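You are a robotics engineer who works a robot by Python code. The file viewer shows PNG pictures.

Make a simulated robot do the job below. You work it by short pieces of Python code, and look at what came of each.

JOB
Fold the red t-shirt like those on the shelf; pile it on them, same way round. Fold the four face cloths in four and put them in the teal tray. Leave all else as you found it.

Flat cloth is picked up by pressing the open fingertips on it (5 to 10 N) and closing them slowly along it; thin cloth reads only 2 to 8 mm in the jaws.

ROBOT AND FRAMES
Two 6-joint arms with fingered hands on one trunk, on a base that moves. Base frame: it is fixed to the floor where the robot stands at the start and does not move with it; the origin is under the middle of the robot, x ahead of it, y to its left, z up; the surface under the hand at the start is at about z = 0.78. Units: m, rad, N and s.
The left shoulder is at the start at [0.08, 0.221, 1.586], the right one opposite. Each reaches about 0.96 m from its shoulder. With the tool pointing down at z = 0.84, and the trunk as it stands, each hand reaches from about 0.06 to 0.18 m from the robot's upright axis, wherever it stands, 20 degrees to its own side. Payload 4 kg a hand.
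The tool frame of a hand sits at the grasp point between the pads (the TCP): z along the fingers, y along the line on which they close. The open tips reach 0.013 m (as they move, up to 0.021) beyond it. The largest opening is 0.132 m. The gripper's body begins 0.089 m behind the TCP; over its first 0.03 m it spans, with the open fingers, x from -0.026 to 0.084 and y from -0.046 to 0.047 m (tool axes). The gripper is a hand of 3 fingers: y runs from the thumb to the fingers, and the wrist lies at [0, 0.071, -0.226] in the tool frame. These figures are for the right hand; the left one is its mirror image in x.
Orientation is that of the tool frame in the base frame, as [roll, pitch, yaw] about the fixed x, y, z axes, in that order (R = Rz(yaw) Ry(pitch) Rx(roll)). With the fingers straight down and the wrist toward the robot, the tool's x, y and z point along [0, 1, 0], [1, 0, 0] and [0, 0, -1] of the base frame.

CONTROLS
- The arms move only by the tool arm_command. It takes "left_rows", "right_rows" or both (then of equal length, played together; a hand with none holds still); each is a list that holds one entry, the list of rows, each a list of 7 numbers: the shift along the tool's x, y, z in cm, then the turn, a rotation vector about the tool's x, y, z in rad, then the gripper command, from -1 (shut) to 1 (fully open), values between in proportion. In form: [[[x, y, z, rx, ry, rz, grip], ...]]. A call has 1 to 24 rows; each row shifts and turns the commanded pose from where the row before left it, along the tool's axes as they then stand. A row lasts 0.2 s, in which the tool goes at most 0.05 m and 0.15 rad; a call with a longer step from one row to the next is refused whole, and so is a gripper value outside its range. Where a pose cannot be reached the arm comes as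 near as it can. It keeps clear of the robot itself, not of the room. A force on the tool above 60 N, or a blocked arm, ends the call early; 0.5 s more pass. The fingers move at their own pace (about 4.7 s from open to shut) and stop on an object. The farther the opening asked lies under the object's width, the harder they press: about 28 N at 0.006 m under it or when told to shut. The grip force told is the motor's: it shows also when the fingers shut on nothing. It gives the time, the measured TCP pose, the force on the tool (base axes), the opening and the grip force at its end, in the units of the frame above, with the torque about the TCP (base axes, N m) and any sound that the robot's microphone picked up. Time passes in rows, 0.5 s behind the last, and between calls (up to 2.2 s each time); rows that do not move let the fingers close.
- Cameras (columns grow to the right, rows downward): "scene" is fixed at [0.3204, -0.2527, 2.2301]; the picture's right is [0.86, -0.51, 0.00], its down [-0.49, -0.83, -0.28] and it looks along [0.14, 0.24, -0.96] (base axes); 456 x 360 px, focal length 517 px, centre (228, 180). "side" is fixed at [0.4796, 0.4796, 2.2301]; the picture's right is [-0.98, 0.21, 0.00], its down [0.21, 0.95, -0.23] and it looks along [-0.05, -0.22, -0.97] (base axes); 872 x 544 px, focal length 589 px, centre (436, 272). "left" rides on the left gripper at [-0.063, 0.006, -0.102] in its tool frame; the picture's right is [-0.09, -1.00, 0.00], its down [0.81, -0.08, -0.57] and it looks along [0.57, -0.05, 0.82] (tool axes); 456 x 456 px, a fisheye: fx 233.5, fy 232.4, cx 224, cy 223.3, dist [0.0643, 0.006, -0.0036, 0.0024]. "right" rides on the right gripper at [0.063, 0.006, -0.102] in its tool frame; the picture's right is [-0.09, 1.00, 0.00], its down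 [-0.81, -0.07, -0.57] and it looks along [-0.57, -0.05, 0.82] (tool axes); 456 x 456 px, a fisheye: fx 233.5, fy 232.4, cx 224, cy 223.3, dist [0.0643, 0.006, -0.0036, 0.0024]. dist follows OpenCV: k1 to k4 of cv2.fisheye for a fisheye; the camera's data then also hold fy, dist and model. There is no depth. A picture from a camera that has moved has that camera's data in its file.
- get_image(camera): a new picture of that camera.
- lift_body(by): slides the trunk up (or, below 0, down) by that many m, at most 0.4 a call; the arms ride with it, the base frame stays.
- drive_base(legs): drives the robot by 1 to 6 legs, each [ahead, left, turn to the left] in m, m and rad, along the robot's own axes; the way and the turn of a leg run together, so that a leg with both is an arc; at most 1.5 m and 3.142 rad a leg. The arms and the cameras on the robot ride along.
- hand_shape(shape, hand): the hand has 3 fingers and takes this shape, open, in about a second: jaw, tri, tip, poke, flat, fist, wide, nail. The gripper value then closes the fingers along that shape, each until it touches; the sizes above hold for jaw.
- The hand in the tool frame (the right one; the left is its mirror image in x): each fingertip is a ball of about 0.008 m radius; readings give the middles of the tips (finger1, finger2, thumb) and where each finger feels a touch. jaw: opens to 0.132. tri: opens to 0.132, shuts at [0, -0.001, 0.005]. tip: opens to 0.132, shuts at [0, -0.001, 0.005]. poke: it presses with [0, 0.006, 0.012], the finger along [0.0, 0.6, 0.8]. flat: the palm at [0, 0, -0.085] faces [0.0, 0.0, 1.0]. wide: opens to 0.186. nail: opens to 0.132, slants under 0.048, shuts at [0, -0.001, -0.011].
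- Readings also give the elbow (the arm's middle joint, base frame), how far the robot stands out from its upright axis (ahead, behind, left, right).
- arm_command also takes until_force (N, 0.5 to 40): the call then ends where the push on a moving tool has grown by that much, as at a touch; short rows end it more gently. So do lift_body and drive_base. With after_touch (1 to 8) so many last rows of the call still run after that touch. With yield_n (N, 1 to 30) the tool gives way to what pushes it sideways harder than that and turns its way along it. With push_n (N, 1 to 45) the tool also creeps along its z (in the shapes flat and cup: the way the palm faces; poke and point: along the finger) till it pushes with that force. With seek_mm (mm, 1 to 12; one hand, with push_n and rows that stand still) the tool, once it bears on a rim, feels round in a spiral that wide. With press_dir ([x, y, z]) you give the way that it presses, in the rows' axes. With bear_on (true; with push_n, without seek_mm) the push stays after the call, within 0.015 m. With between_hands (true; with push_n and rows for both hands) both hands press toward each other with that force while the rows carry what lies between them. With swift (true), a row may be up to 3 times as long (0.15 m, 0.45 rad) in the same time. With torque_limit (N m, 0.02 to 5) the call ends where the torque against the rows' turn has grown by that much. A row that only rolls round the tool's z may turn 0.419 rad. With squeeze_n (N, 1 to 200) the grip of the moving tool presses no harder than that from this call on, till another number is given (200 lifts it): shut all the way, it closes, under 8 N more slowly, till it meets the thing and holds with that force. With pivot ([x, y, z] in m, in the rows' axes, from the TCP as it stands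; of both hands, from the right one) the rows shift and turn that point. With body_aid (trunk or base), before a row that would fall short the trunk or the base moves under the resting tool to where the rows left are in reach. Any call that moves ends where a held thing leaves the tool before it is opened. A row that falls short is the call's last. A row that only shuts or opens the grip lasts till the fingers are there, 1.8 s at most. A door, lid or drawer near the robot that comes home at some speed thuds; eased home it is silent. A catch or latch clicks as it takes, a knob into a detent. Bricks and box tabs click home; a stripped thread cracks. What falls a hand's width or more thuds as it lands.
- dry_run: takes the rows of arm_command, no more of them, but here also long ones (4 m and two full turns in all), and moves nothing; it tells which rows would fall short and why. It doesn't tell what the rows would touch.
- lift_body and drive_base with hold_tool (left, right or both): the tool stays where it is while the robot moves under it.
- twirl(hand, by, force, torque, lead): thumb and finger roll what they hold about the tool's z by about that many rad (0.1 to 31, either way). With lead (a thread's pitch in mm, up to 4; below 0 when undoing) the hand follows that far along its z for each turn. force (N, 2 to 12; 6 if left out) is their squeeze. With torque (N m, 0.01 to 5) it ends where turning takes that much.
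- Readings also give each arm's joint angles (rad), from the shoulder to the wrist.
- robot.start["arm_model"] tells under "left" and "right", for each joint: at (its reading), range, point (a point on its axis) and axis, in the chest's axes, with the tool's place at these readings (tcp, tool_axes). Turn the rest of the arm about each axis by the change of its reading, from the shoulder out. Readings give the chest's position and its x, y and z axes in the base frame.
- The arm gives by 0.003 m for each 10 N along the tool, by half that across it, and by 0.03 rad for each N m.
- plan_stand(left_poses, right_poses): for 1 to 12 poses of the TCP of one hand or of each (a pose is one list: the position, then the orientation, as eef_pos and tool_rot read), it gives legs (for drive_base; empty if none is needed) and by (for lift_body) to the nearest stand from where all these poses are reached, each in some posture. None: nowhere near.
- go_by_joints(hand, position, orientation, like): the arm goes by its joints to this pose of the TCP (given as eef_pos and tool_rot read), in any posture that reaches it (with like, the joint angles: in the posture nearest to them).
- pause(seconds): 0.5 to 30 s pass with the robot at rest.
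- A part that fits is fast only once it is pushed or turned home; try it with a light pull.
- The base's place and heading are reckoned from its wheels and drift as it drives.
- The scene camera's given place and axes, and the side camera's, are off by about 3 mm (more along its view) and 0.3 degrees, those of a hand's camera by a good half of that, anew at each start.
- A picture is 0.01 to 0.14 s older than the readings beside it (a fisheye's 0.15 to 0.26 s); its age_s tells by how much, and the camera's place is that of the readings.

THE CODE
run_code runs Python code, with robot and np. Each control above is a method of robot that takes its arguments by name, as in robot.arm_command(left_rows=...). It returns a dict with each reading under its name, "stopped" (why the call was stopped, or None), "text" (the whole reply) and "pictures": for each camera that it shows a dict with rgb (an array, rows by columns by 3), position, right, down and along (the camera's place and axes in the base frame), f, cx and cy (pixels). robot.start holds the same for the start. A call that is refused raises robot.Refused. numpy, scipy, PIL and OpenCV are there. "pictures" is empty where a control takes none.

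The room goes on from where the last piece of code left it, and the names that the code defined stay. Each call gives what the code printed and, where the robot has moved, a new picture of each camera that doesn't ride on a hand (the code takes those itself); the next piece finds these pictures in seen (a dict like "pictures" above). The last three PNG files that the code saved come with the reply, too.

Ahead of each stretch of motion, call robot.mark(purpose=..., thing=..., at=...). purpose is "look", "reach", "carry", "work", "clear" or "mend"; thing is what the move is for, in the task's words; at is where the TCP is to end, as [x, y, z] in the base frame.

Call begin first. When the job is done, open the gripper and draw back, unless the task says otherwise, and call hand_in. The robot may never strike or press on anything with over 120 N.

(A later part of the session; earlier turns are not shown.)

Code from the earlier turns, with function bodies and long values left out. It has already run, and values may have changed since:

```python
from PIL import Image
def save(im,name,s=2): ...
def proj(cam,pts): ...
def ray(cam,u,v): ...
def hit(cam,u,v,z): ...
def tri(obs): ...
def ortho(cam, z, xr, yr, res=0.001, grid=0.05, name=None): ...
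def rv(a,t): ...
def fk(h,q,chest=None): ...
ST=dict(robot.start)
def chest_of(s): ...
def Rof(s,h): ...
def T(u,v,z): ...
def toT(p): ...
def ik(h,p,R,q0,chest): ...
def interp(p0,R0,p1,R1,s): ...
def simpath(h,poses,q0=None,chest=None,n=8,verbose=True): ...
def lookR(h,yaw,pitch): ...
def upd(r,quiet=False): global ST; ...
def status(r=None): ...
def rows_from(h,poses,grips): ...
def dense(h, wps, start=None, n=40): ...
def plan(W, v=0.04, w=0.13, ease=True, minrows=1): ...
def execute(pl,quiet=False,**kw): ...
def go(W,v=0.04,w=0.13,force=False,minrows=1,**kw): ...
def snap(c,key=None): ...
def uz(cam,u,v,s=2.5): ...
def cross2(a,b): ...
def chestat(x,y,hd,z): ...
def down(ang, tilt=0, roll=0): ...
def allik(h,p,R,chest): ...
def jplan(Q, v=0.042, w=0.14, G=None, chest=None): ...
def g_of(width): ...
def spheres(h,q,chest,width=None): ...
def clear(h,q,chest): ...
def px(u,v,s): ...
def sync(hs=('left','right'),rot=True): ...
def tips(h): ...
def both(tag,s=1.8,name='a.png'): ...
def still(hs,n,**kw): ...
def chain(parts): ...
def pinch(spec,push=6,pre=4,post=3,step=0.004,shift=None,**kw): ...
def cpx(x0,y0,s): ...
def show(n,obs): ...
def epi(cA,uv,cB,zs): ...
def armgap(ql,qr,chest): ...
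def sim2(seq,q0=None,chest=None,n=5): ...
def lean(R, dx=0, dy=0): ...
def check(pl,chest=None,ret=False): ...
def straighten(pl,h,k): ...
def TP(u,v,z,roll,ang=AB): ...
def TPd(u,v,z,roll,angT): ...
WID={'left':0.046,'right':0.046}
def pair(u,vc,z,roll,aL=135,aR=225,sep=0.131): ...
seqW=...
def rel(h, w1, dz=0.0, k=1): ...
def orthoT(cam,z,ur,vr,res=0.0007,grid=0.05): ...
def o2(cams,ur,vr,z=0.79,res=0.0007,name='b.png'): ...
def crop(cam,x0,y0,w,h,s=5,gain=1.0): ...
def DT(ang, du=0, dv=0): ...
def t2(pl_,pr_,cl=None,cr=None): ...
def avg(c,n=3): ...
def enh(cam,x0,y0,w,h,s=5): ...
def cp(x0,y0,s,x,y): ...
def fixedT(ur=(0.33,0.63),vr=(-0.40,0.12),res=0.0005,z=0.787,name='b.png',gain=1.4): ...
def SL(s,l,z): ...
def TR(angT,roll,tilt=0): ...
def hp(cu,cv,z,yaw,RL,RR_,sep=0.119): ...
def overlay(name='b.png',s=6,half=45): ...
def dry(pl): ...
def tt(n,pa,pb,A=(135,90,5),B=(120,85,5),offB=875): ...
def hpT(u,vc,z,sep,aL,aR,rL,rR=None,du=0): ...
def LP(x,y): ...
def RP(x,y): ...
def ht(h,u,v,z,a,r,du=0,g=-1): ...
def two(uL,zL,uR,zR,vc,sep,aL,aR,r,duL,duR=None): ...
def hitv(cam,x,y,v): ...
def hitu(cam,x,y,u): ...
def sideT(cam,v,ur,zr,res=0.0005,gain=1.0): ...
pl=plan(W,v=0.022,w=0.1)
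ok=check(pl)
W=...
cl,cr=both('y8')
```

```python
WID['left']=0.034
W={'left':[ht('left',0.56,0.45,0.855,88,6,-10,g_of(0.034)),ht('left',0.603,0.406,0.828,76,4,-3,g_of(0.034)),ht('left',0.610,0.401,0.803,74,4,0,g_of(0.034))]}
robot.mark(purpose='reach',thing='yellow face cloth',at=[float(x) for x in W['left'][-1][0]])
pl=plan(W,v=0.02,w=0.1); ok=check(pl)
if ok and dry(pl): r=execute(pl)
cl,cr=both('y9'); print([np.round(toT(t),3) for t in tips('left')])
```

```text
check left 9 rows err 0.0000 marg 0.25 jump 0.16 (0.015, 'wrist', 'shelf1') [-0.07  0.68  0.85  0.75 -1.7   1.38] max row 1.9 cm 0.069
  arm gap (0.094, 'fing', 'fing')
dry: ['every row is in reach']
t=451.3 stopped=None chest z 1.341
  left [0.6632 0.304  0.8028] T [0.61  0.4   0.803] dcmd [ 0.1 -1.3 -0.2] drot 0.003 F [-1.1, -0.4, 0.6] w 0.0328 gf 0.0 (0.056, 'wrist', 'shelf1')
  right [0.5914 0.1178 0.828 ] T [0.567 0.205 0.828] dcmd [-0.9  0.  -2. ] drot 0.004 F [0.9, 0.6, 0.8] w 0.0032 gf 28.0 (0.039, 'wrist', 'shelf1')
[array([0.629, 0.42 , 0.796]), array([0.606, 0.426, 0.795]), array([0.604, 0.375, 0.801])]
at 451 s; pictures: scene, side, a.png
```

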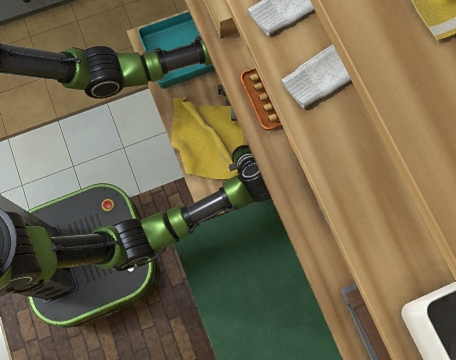

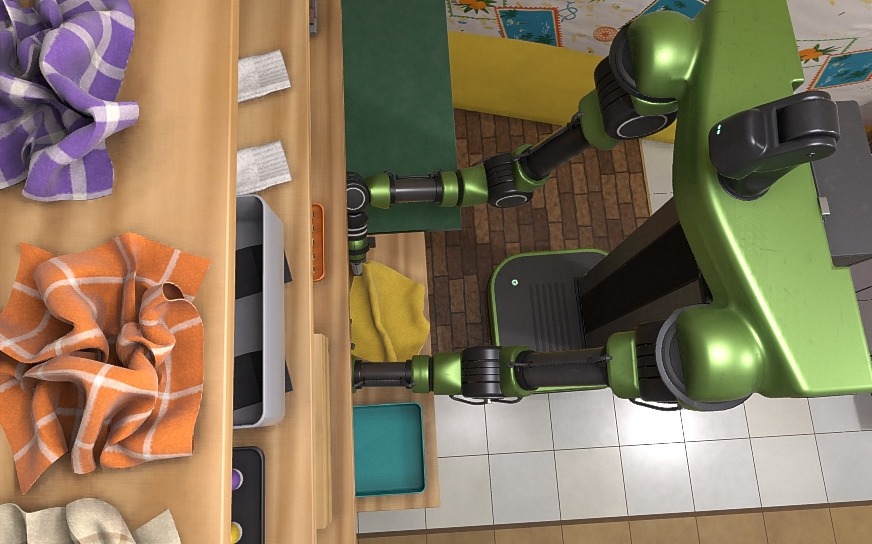

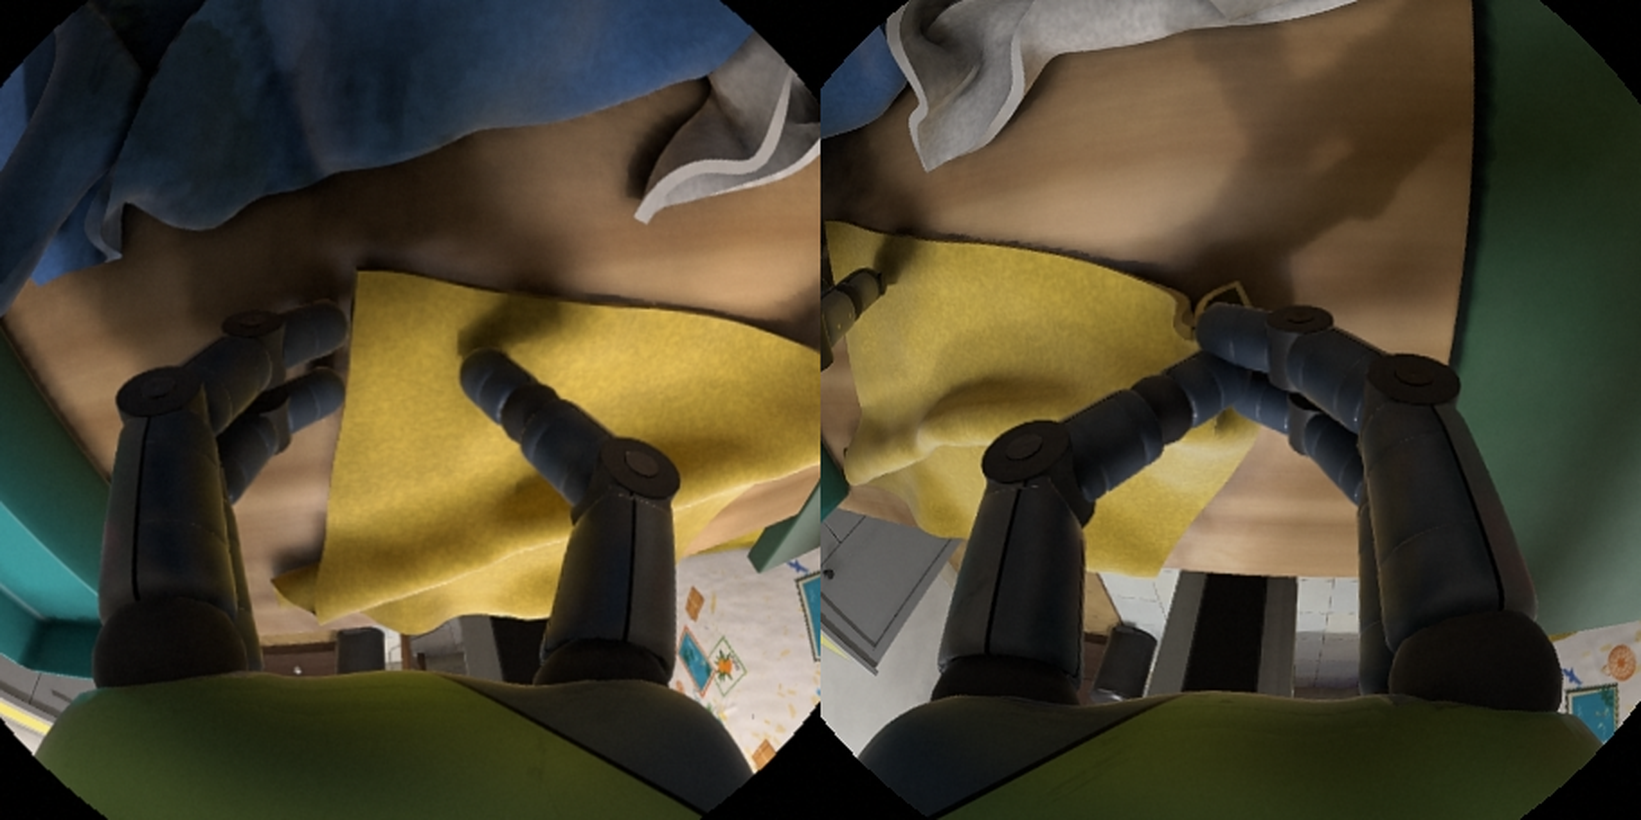

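```python
r=pinch({'left':-1},push=7,pre=5)
cl,cr=both('y10')
print(np.linalg.norm(np.array(ST['left_eef_pos'])-np.array(ST['right_eef_pos'])))
```

```text
t=455.1 stopped=None chest z 1.341
  left [0.6581 0.2913 0.795 ] T [0.607 0.386 0.795] dcmd [0. 0. 0.] drot 0.003 F [0.1, 1.5, 7.0] w 0.0101 gf 28.3 (0.065, 'wrist', 'shelf1')
  right [0.5913 0.1179 0.8281] T [0.567 0.205 0.828] dcmd [-1.   0.1 -1.9] drot 0.005 F [0.5, 0.4, 0.3] w 0.0032 gf 27.5 (0.038, 'wrist', 'shelf1')
left [[-0.0117, 0.0084, 0.0031], [0.0125, 0.0075, 0.002], [-0.0008, -0.0036, -0.0018]]
0.18874694699517655
at 455 s; pictures: scene, side, a.png
```

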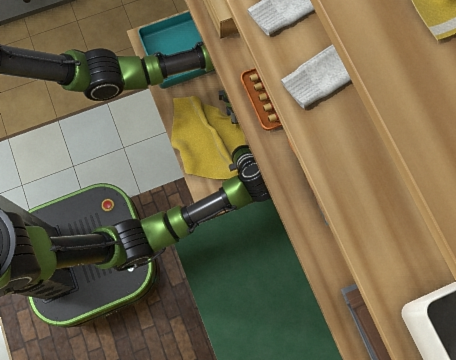

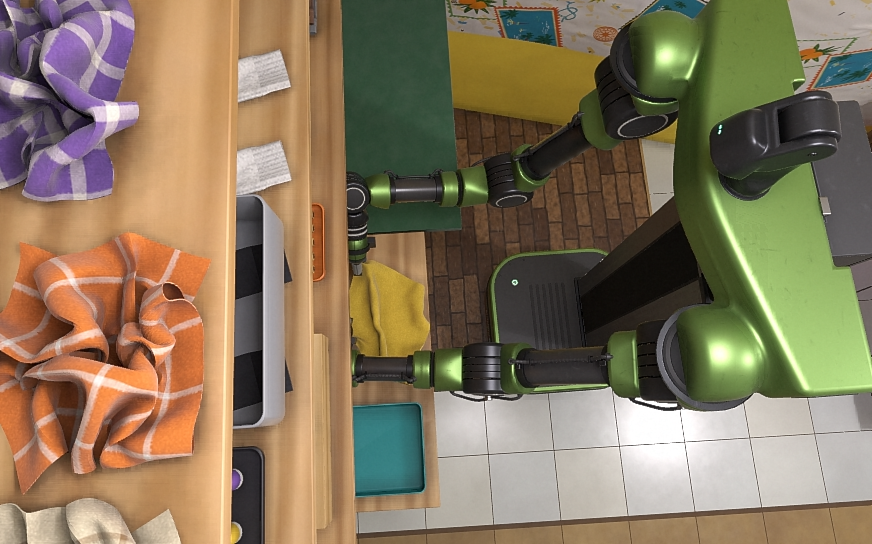

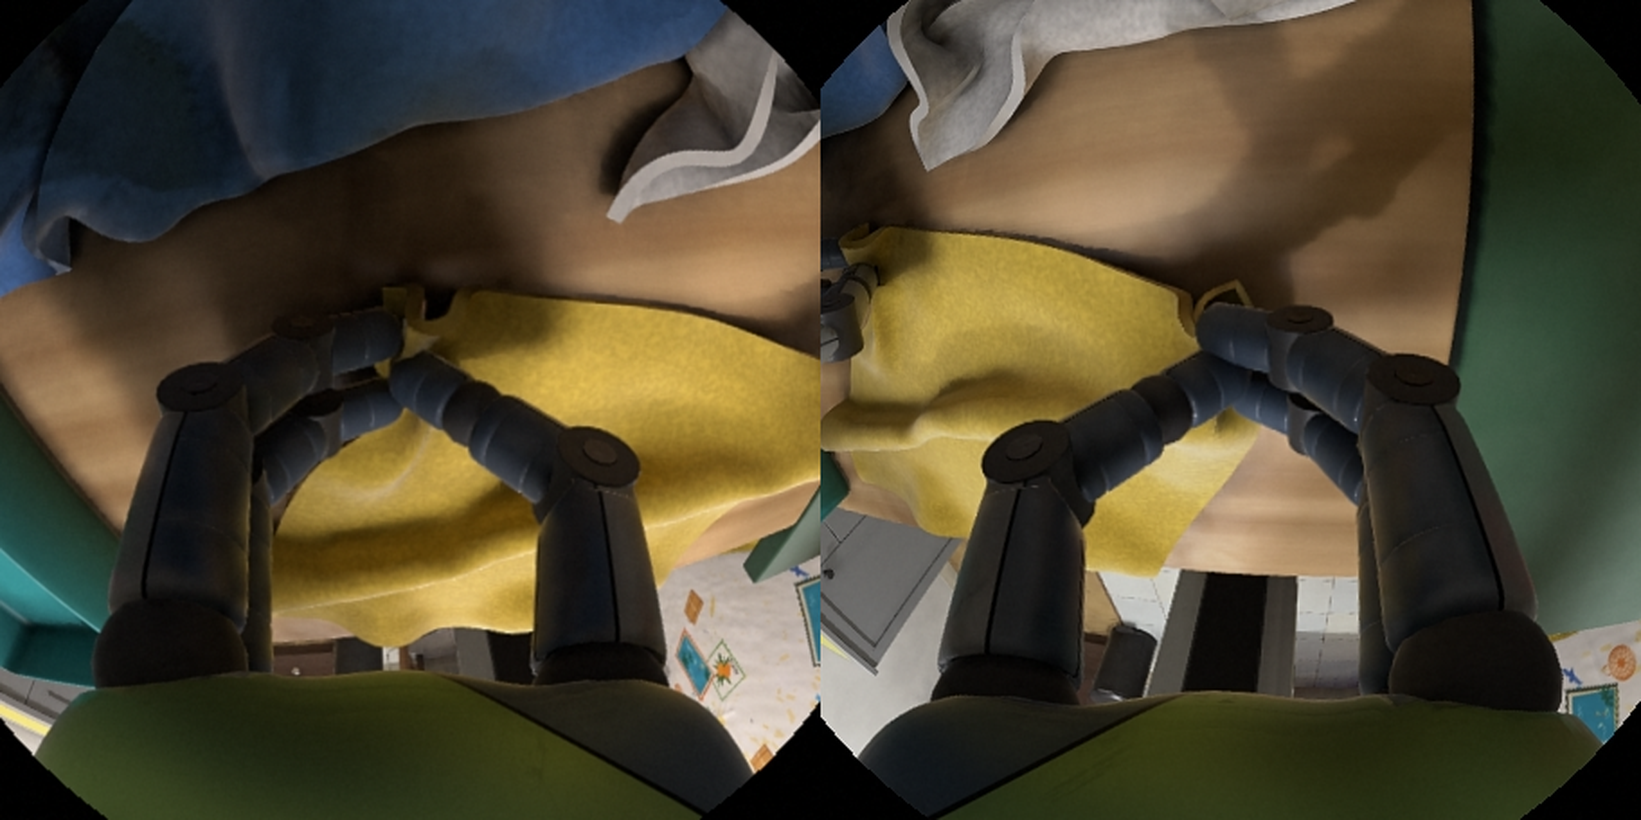

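```python
vc=0.32; sep=0.192
seq=[two(0.60,0.83,0.575,0.842,0.298,0.187,78,268,6,-8),two(0.56,0.89,0.55,0.892,0.308,0.19,86,269,10,-22),two(0.50,0.965,0.498,0.965,0.317,sep,90,270,14,-22),two(0.44,1.02,0.44,1.02,vc,sep,90,270,16,-14)]
robot.mark(purpose='work',thing='yellow face cloth',at=[float(x) for x in seq[-1]['left'][0]])
pl=plan(seqW(seq),v=0.022,w=0.1); ok=check(pl)
if ok and dry(pl): r=execute(pl)
cl,cr=both('y11')
```

```text
check left 15 rows err 0.0000 marg 0.06 jump 0.20 (0.011, 'wrist', 'shelf1') [ 0.07  0.2   2.22  1.12 -1.94  2.06] max row 2.1 cm 0.087
check right 15 rows err 0.0000 marg 0.15 jump 0.10 (0.02, 'wrist', 'shelf1') [-0.04  0.18  2.25  1.03 -1.86  2.11] max row 2.0 cm 0.072
  arm gap (0.088, 'fing', 'fing')
dry: ['every row is in reach']
t=458.6 stopped=None chest z 1.341
  left [0.496  0.3454 1.016 ] T [0.439 0.416 1.016] dcmd [-1.3 -0.1 -4. ] drot 0.002 F [-1.3, -1.9, -1.2] w 0.0076 gf 28.4 (0.05, 'cam', 'shelf1')
  right [0.467  0.1558 1.0174] T [0.438 0.224 1.017] dcmd [-1.5  0.1 -2.6] drot 0.004 F [1.5, 0.5, -0.1] w 0.0032 gf 27.8 (0.05, 'cam', 'shelf1')
at 459 s; pictures: scene, side, a.png
```

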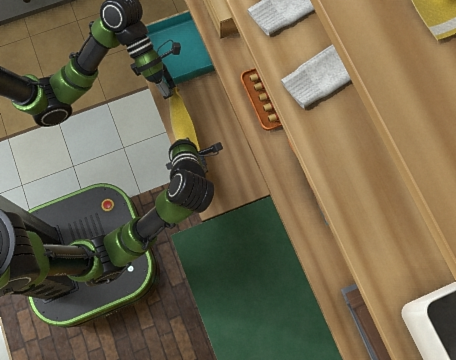

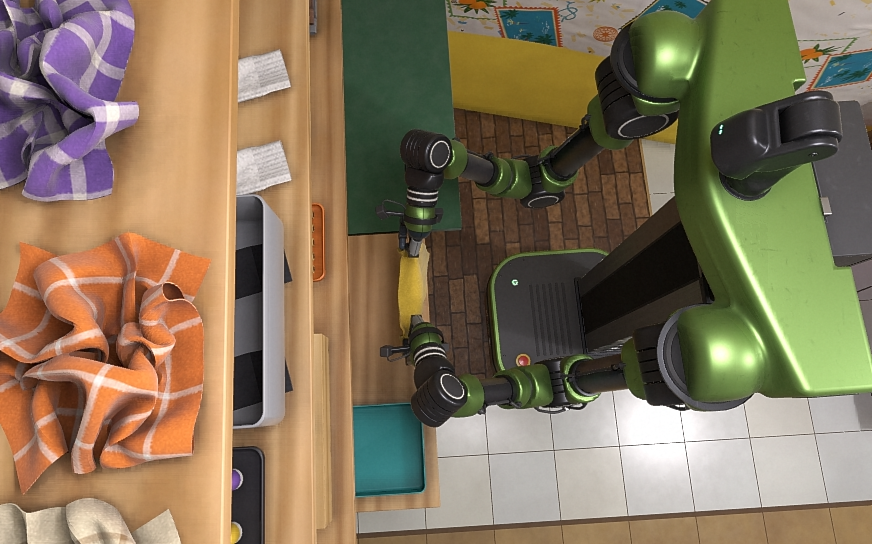

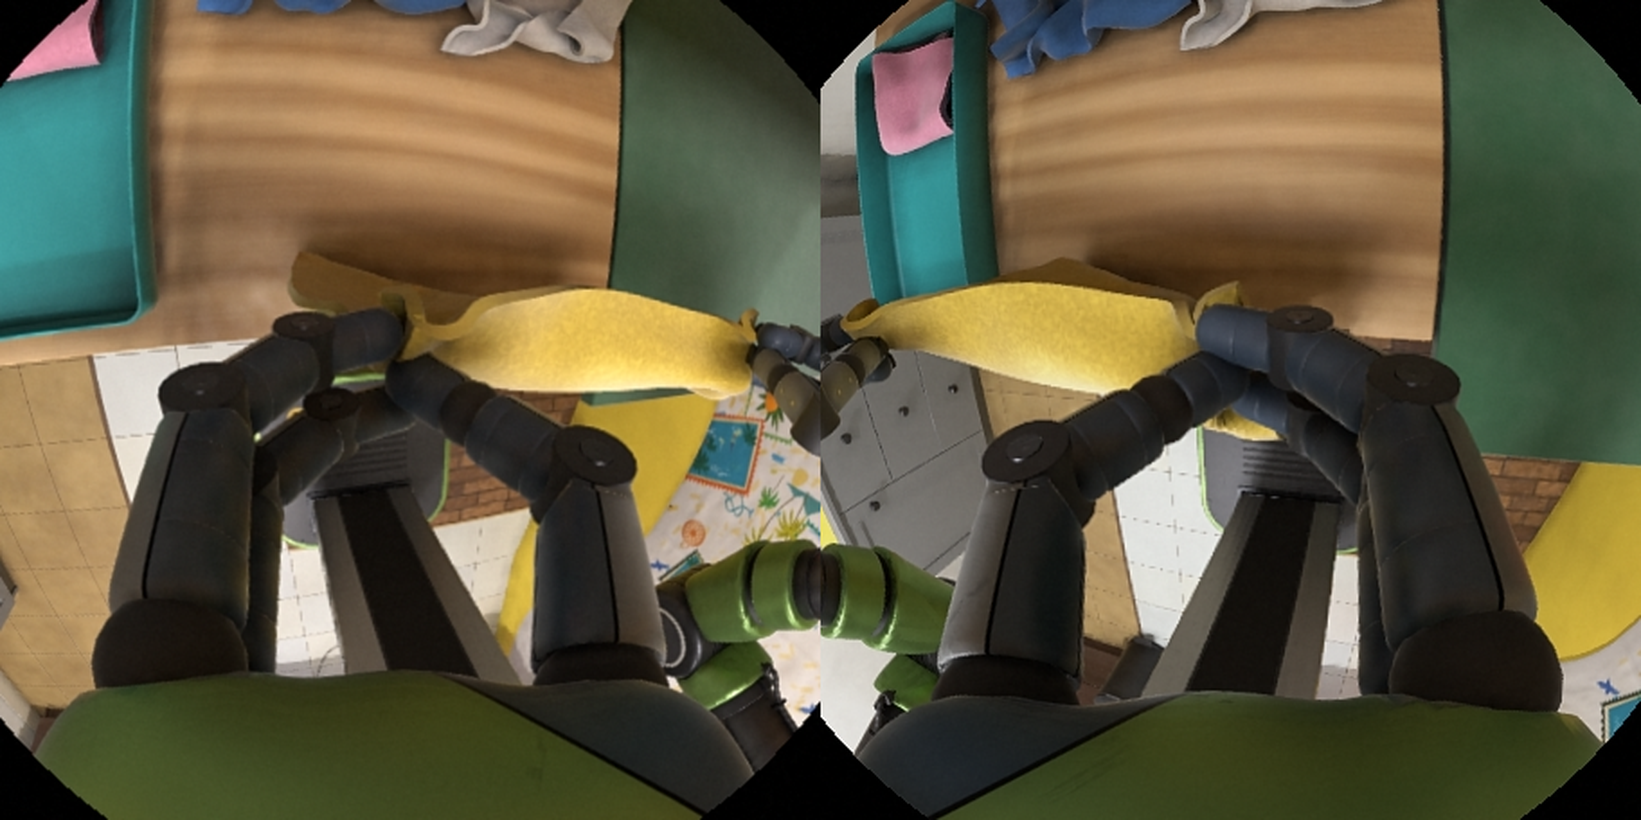

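```python
X,e=tri([(cl,*LP(305,253)),(cr,*RP(1062,259))]); print(toT(X),e)
print(toT(hit(cl,*LP(293,298),0.785)),toT(hit(cl,*LP(305,253),0.785)))
a=avg('left',4); b=avg('right',4)
Image.fromarray(np.hstack([np.array(crop(a,140,120,130,130,6,1.7)),np.array(crop(b,90,120,190,130,6,1.7))])).save('b.png')
```

```text
[0.47001582 0.42878227 0.82167974] [array([ 0. , -0.7]), array([0. , 0.6])]
[0.43287988 0.43685725 0.785     ] [0.46827247 0.42637963 0.785     ]
at 459 s; pictures: b.png
```

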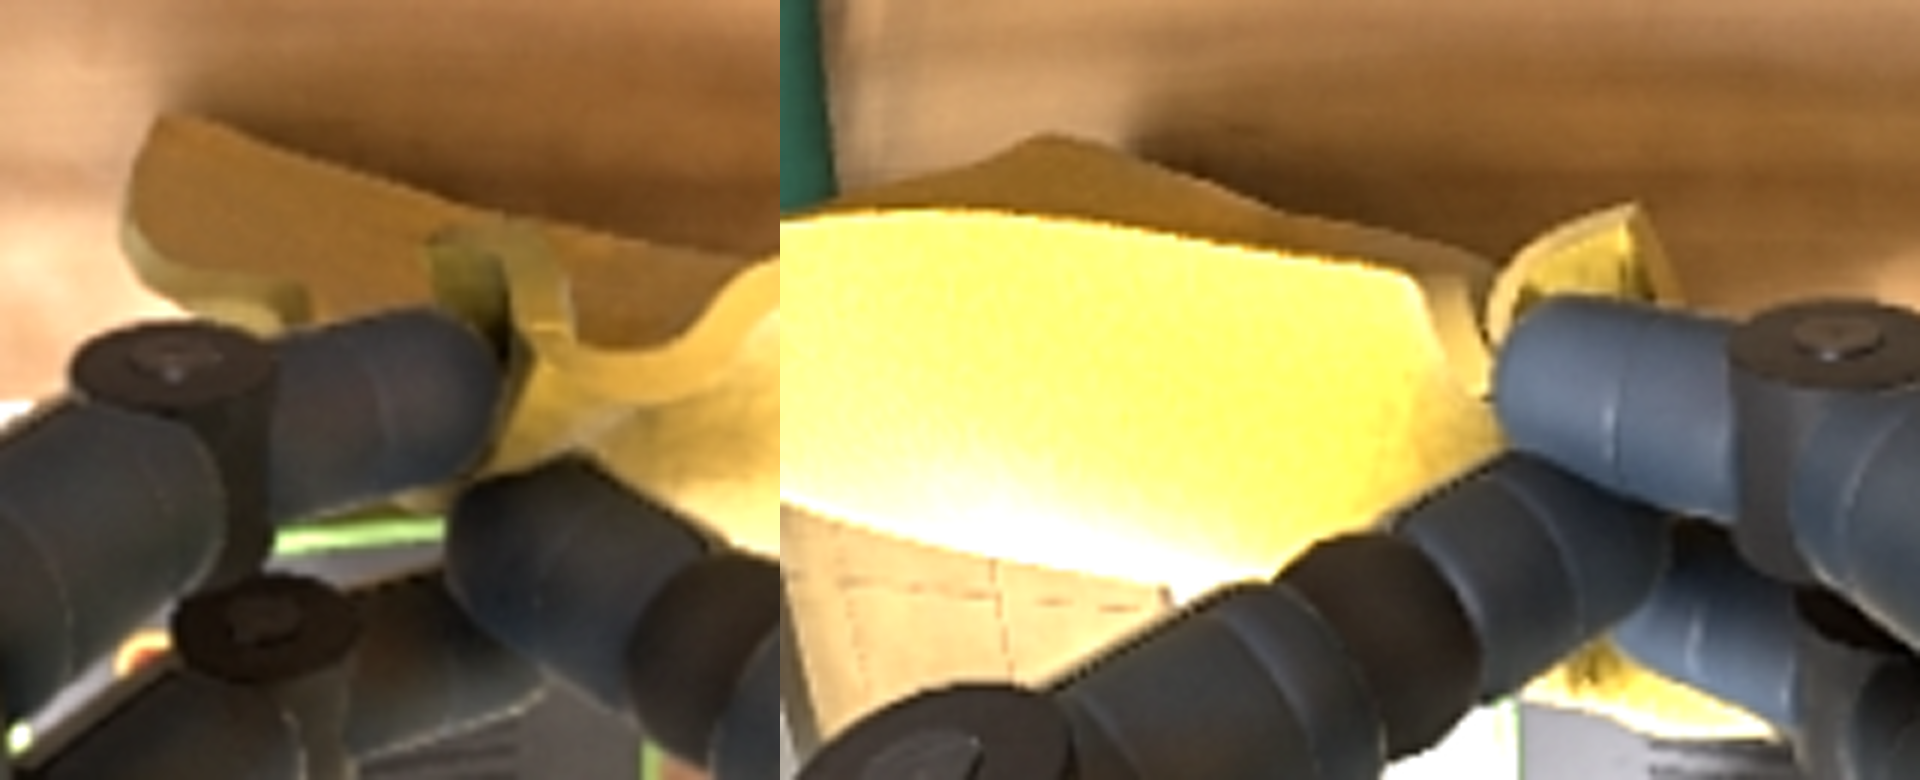

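```python
sep=0.197
seq=[two(0.452,0.985,0.452,0.985,vc,sep,90,270,16,-16),two(0.51,0.945,0.51,0.945,vc,sep,90,270,16,-22),two(0.57,0.912,0.57,0.912,vc,sep,90,270,16,-30),two(0.618,0.893,0.618,0.893,vc,sep,90,270,16,-34)]
robot.mark(purpose='work',thing='yellow face cloth',at=[float(x) for x in seq[-1]['left'][0]])
pl=plan(seqW(seq),v=0.02,w=0.1); ok=check(pl)
if ok and dry(pl): r=execute(pl)
cl,cr=both('y12')
fixedT((0.36,0.62),(0.14,0.50),res=0.0006,name='c.png')
o2([cl,cr],(0.38,0.64),(0.15,0.50),z=0.783,res=0.0006)
```

```text
check left 13 rows err 0.0000 marg 0.08 jump 0.07 (0.032, 'wrist', 'shelf1') [ 0.05  0.29  1.58  1.02 -1.47  1.29] max row 1.9 cm 0.039
check right 13 rows err 0.0000 marg 0.16 jump 0.07 (0.032, 'wrist', 'shelf1') [-0.02  0.27  1.61  0.98 -1.38  1.35] max row 1.9 cm 0.039
  arm gap (0.109, 'fing', 'fing')
dry: ['every row is in reach']
t=462.3 stopped=None chest z 1.341
  left [0.6722 0.321  0.8891] T [0.617 0.418 0.889] dcmd [-1.4 -0.4 -3.9] drot 0.006 F [-1.5, -3.4, -1.6] w 0.0076 gf 28.2 (0.037, 'wrist', 'shelf1')
  right [0.6427 0.1268 0.8909] T [0.617 0.221 0.891] dcmd [-1.5  0.2 -2.1] drot 0.003 F [1.1, 2.0, 0.2] w 0.0022 gf 27.3 (0.036, 'wrist', 'shelf1')
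at 462 s; pictures: scene, side, a.png, c.png, b.png
```

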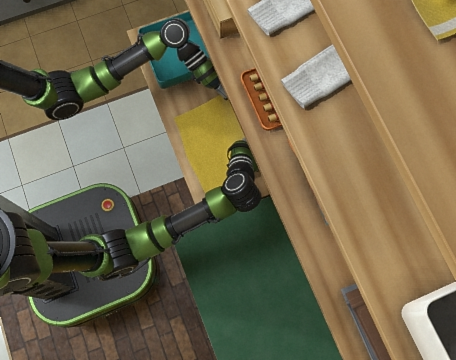

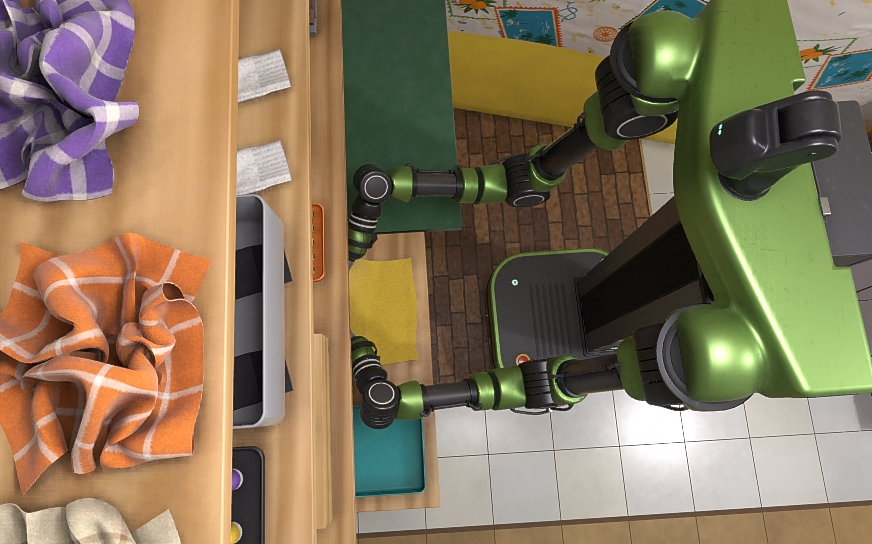

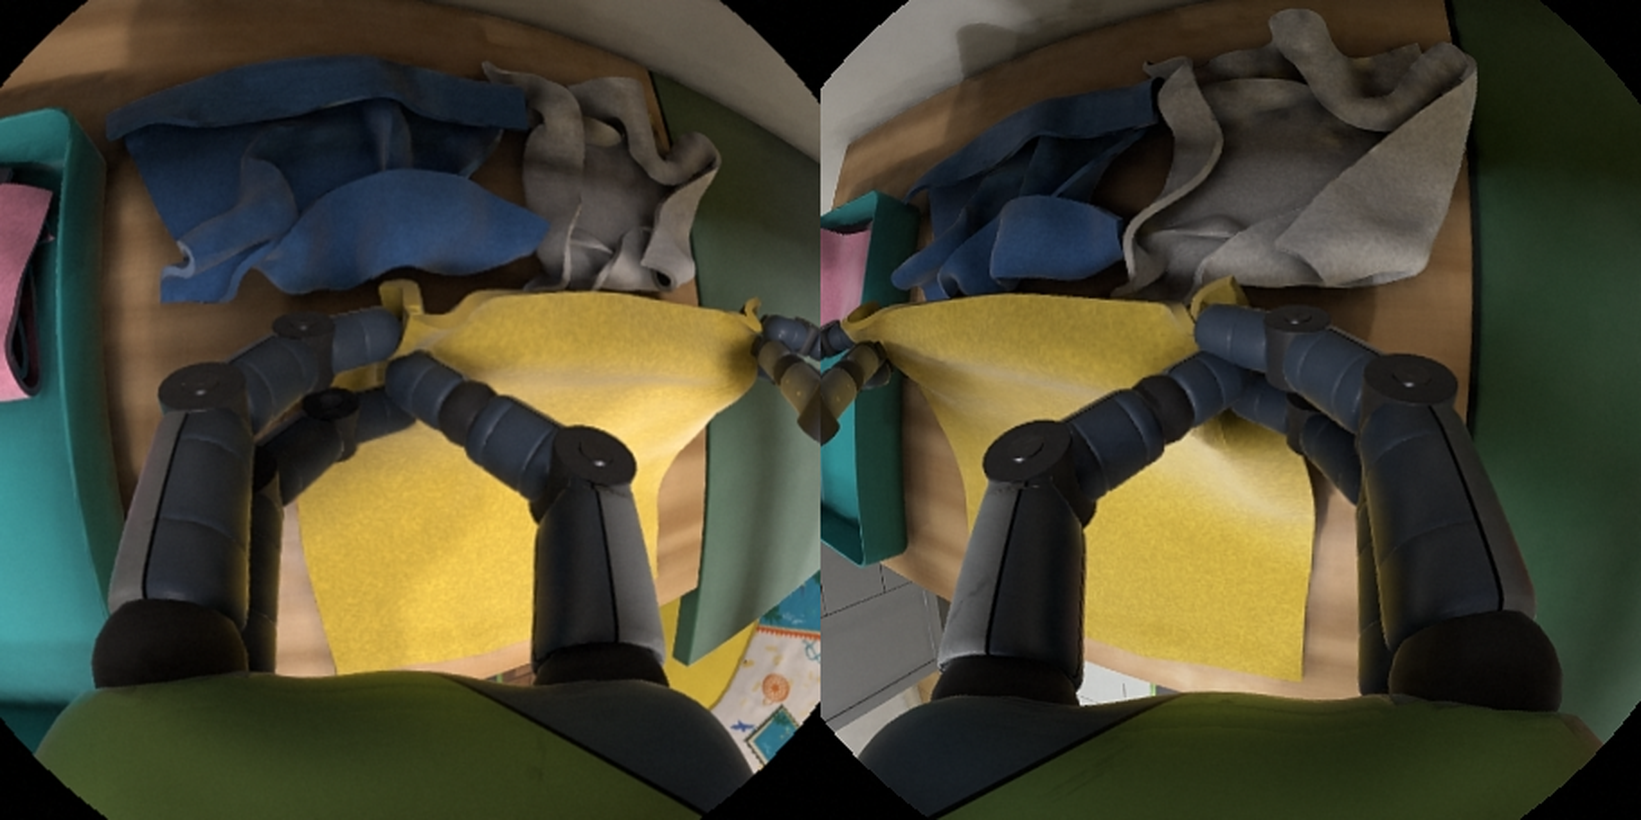

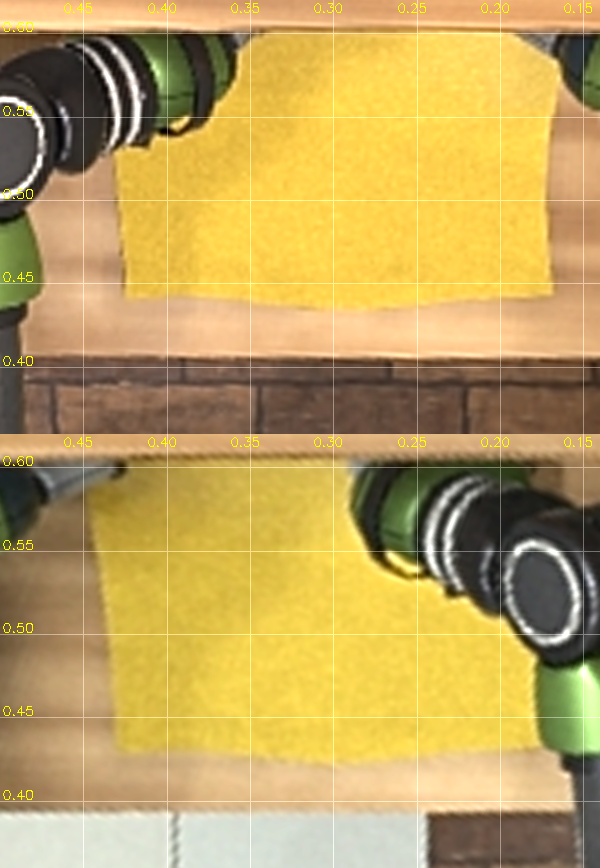

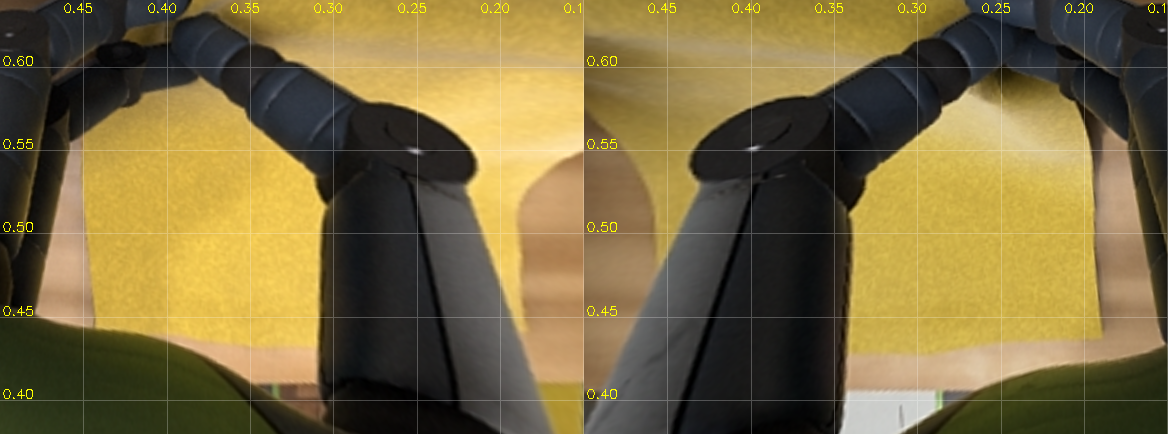

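```python
vc=0.3155; sep=0.192
seq=[two(0.578,0.882,0.578,0.882,0.318,0.193,90,270,14,-38),two(0.53,0.856,0.528,0.856,vc,sep,90,270,11,-42),two(0.50,0.828,0.496,0.828,vc,sep,90,270,8,-45),two(0.49,0.814,0.485,0.814,vc,sep,90,270,6,-46)]
robot.mark(purpose='work',thing='yellow face cloth',at=[float(x) for x in seq[-1]['left'][0]])
pl=plan(seqW(seq),v=0.018,w=0.08); ok=check(pl)
if ok and dry(pl): r=execute(pl)
cl,cr=both('y13')
fixedT((0.36,0.62),(0.14,0.50),res=0.0006,name='c.png')
```

```text
check left 10 rows err 0.0000 marg 0.55 jump 0.07 (0.041, 'wrist', 'shelf1') [-0.05 -0.2   1.88  0.92 -1.09  1.05] max row 1.8 cm 0.034
check right 10 rows err 0.0000 marg 0.64 jump 0.07 (0.041, 'wrist', 'shelf1') [-0.16 -0.22  1.9   0.85 -0.97  1.15] max row 1.8 cm 0.034
  arm gap (0.09, 'fing', 'fing')
dry: ['every row is in reach']
t=464.9 stopped=None chest z 1.341
  left [0.545  0.3331 0.8102] T [0.489 0.411 0.81 ] dcmd [-1.  -0.5 -3.8] drot 0.005 F [-1.0, -4.5, -1.2] w 0.0068 gf 27.6 (0.066, 'palm', 'table2')
  right [0.5117 0.1445 0.812 ] T [0.484 0.219 0.812] dcmd [-0.7 -0.  -2. ] drot 0.004 F [1.5, 2.3, -0.1] w 0.0022 gf 28.3 (0.069, 'palm', 'table2')
at 465 s; pictures: scene, side, a.png, c.png
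```

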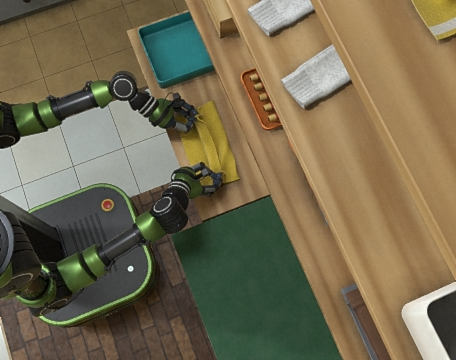

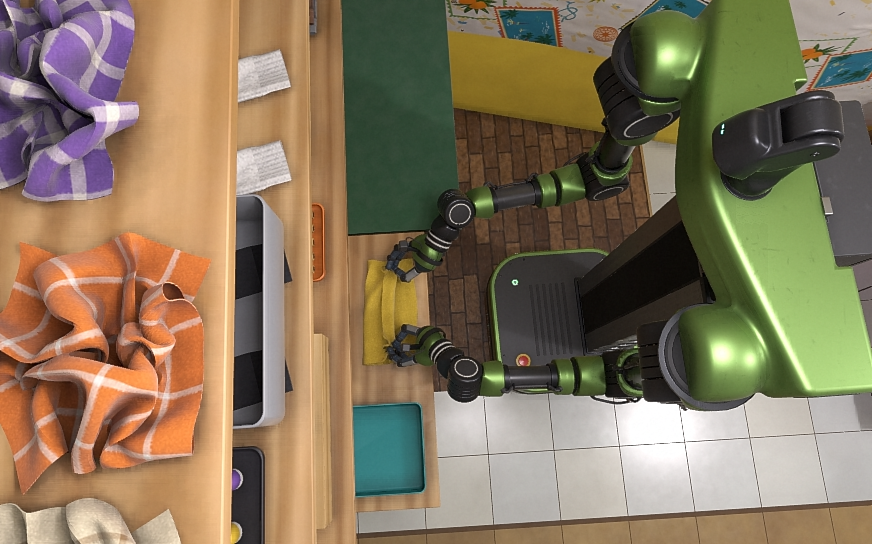

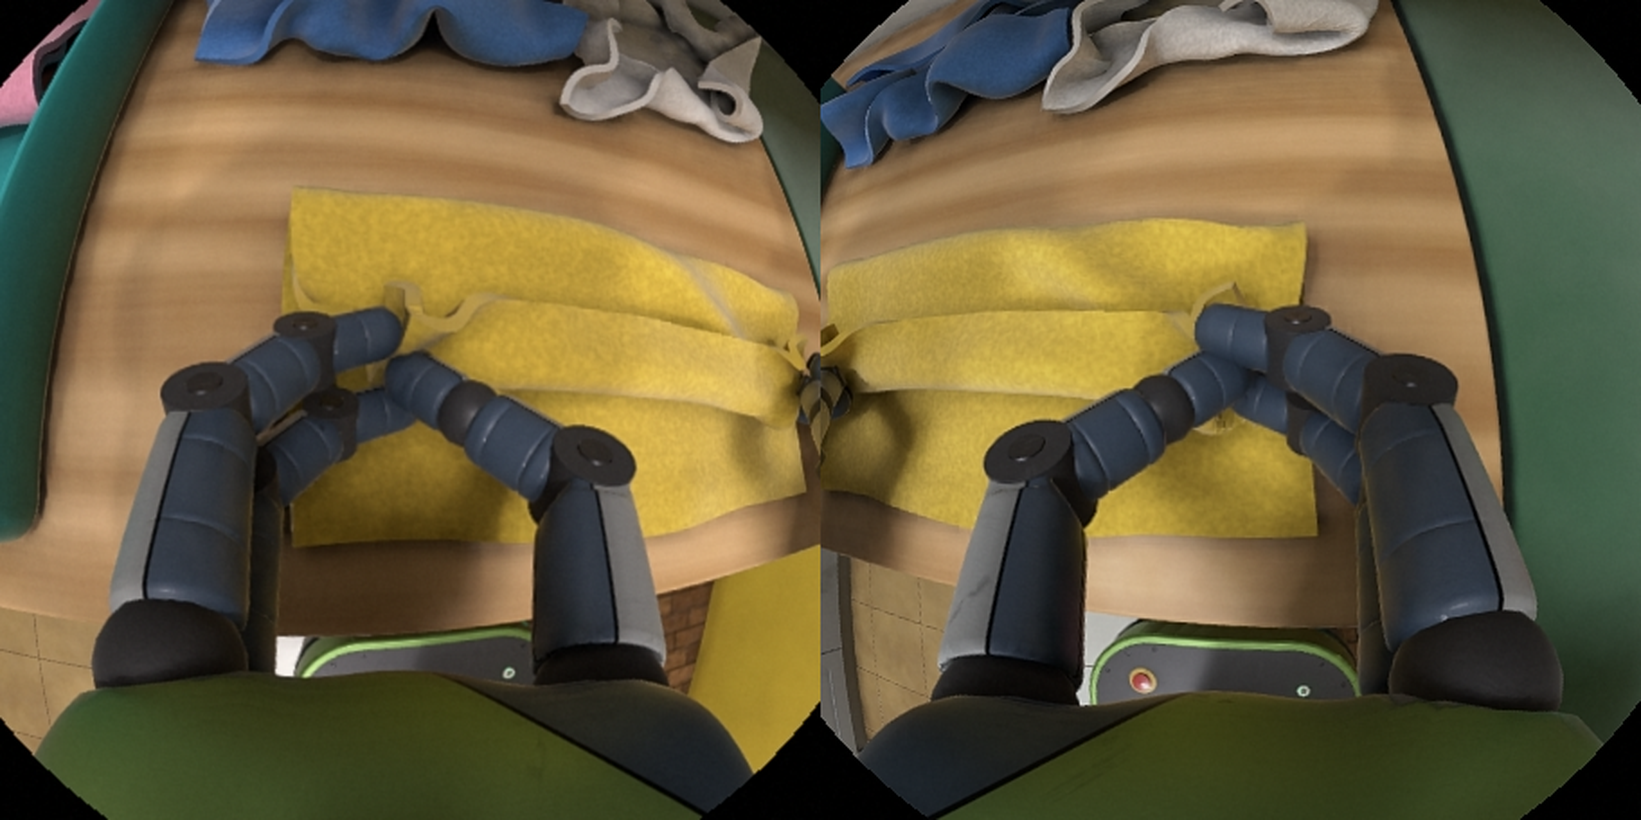

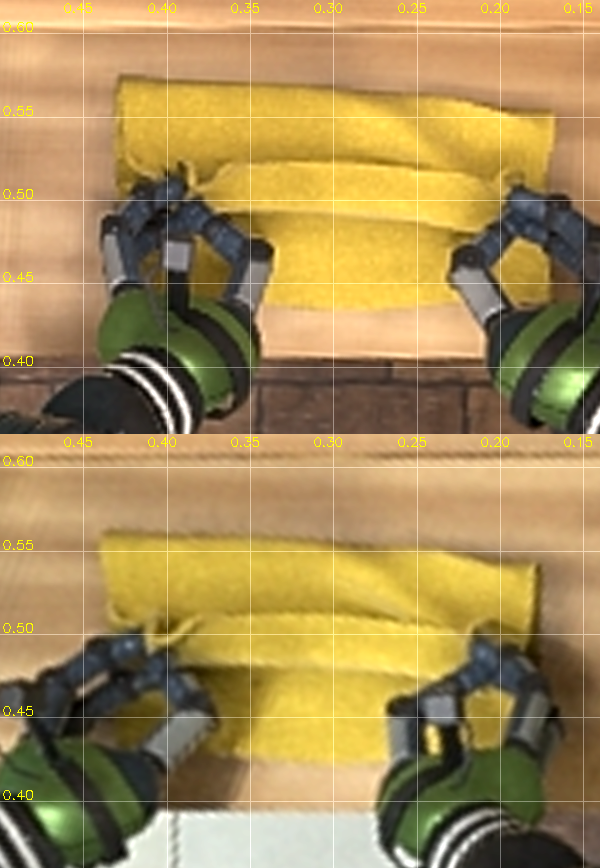

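```python
robot.mark(purpose='clear',thing='yellow face cloth',at=[float(x) for x in T(0.44,0.43,0.87)])
W1={h:[rel(h,0.03,dz=0.002,k=0.6)] for h in ['left','right']}
W2={}
for h,s in [('left',1),('right',-1)]:
    p,R,g=W1[h][0]
    W2[h]=[(p+T(-0.022,s*0.004,0.016)-T(0,0,0),R,g_of(0.034)),(p+T(-0.045,s*0.012,0.055)-T(0,0,0),ht(h,0,0,0,90 if s>0 else 270,6,-35)[1],g_of(0.034))]
WID['left']=WID['right']=0.034
pl=chain([(W1,dict(v=0.01,w=0.1,minrows=7)),(W2,dict(v=0.014,w=0.1))])
if check(pl): r=execute(pl)
cl,cr=both('y14')
fixedT((0.36,0.62),(0.14,0.50),res=0.0006,name='c.png')
o2([cl,cr],(0.38,0.64),(0.15,0.50),z=0.786,res=0.0005)
```

```text
check left 14 rows err 0.0000 marg 0.44 jump 0.08 (0.057, 'fing', 'trayR') [ 0.02 -0.21  2.13  0.83 -1.41  1.36] max row 1.2 cm 0.051
check right 14 rows err 0.0000 marg 0.41 jump 0.08 (0.07, 'palm', 'table2') [-0.1  -0.24  2.15  0.77 -1.31  1.46] max row 1.2 cm 0.051
  arm gap (0.078, 'fing', 'fing')
t=468.2 stopped=None chest z 1.341
  left [0.5037 0.3592 0.8659] T [0.444 0.43  0.866] dcmd [-1.2  0.2 -4.6] drot 0.004 F [-0.9, -3.0, -1.8] w 0.0331 gf 0.0 (0.072, 'fing', 'trayR')
  right [0.4644 0.1308 0.868 ] T [0.44  0.199 0.868] dcmd [-1.1 -0.3 -2.4] drot 0.003 F [1.5, 1.7, -1.1] w 0.0338 gf 0.0 (0.14, 'palm', 'table2')
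at 468 s; pictures: scene, side, a.png, c.png, b.png
```

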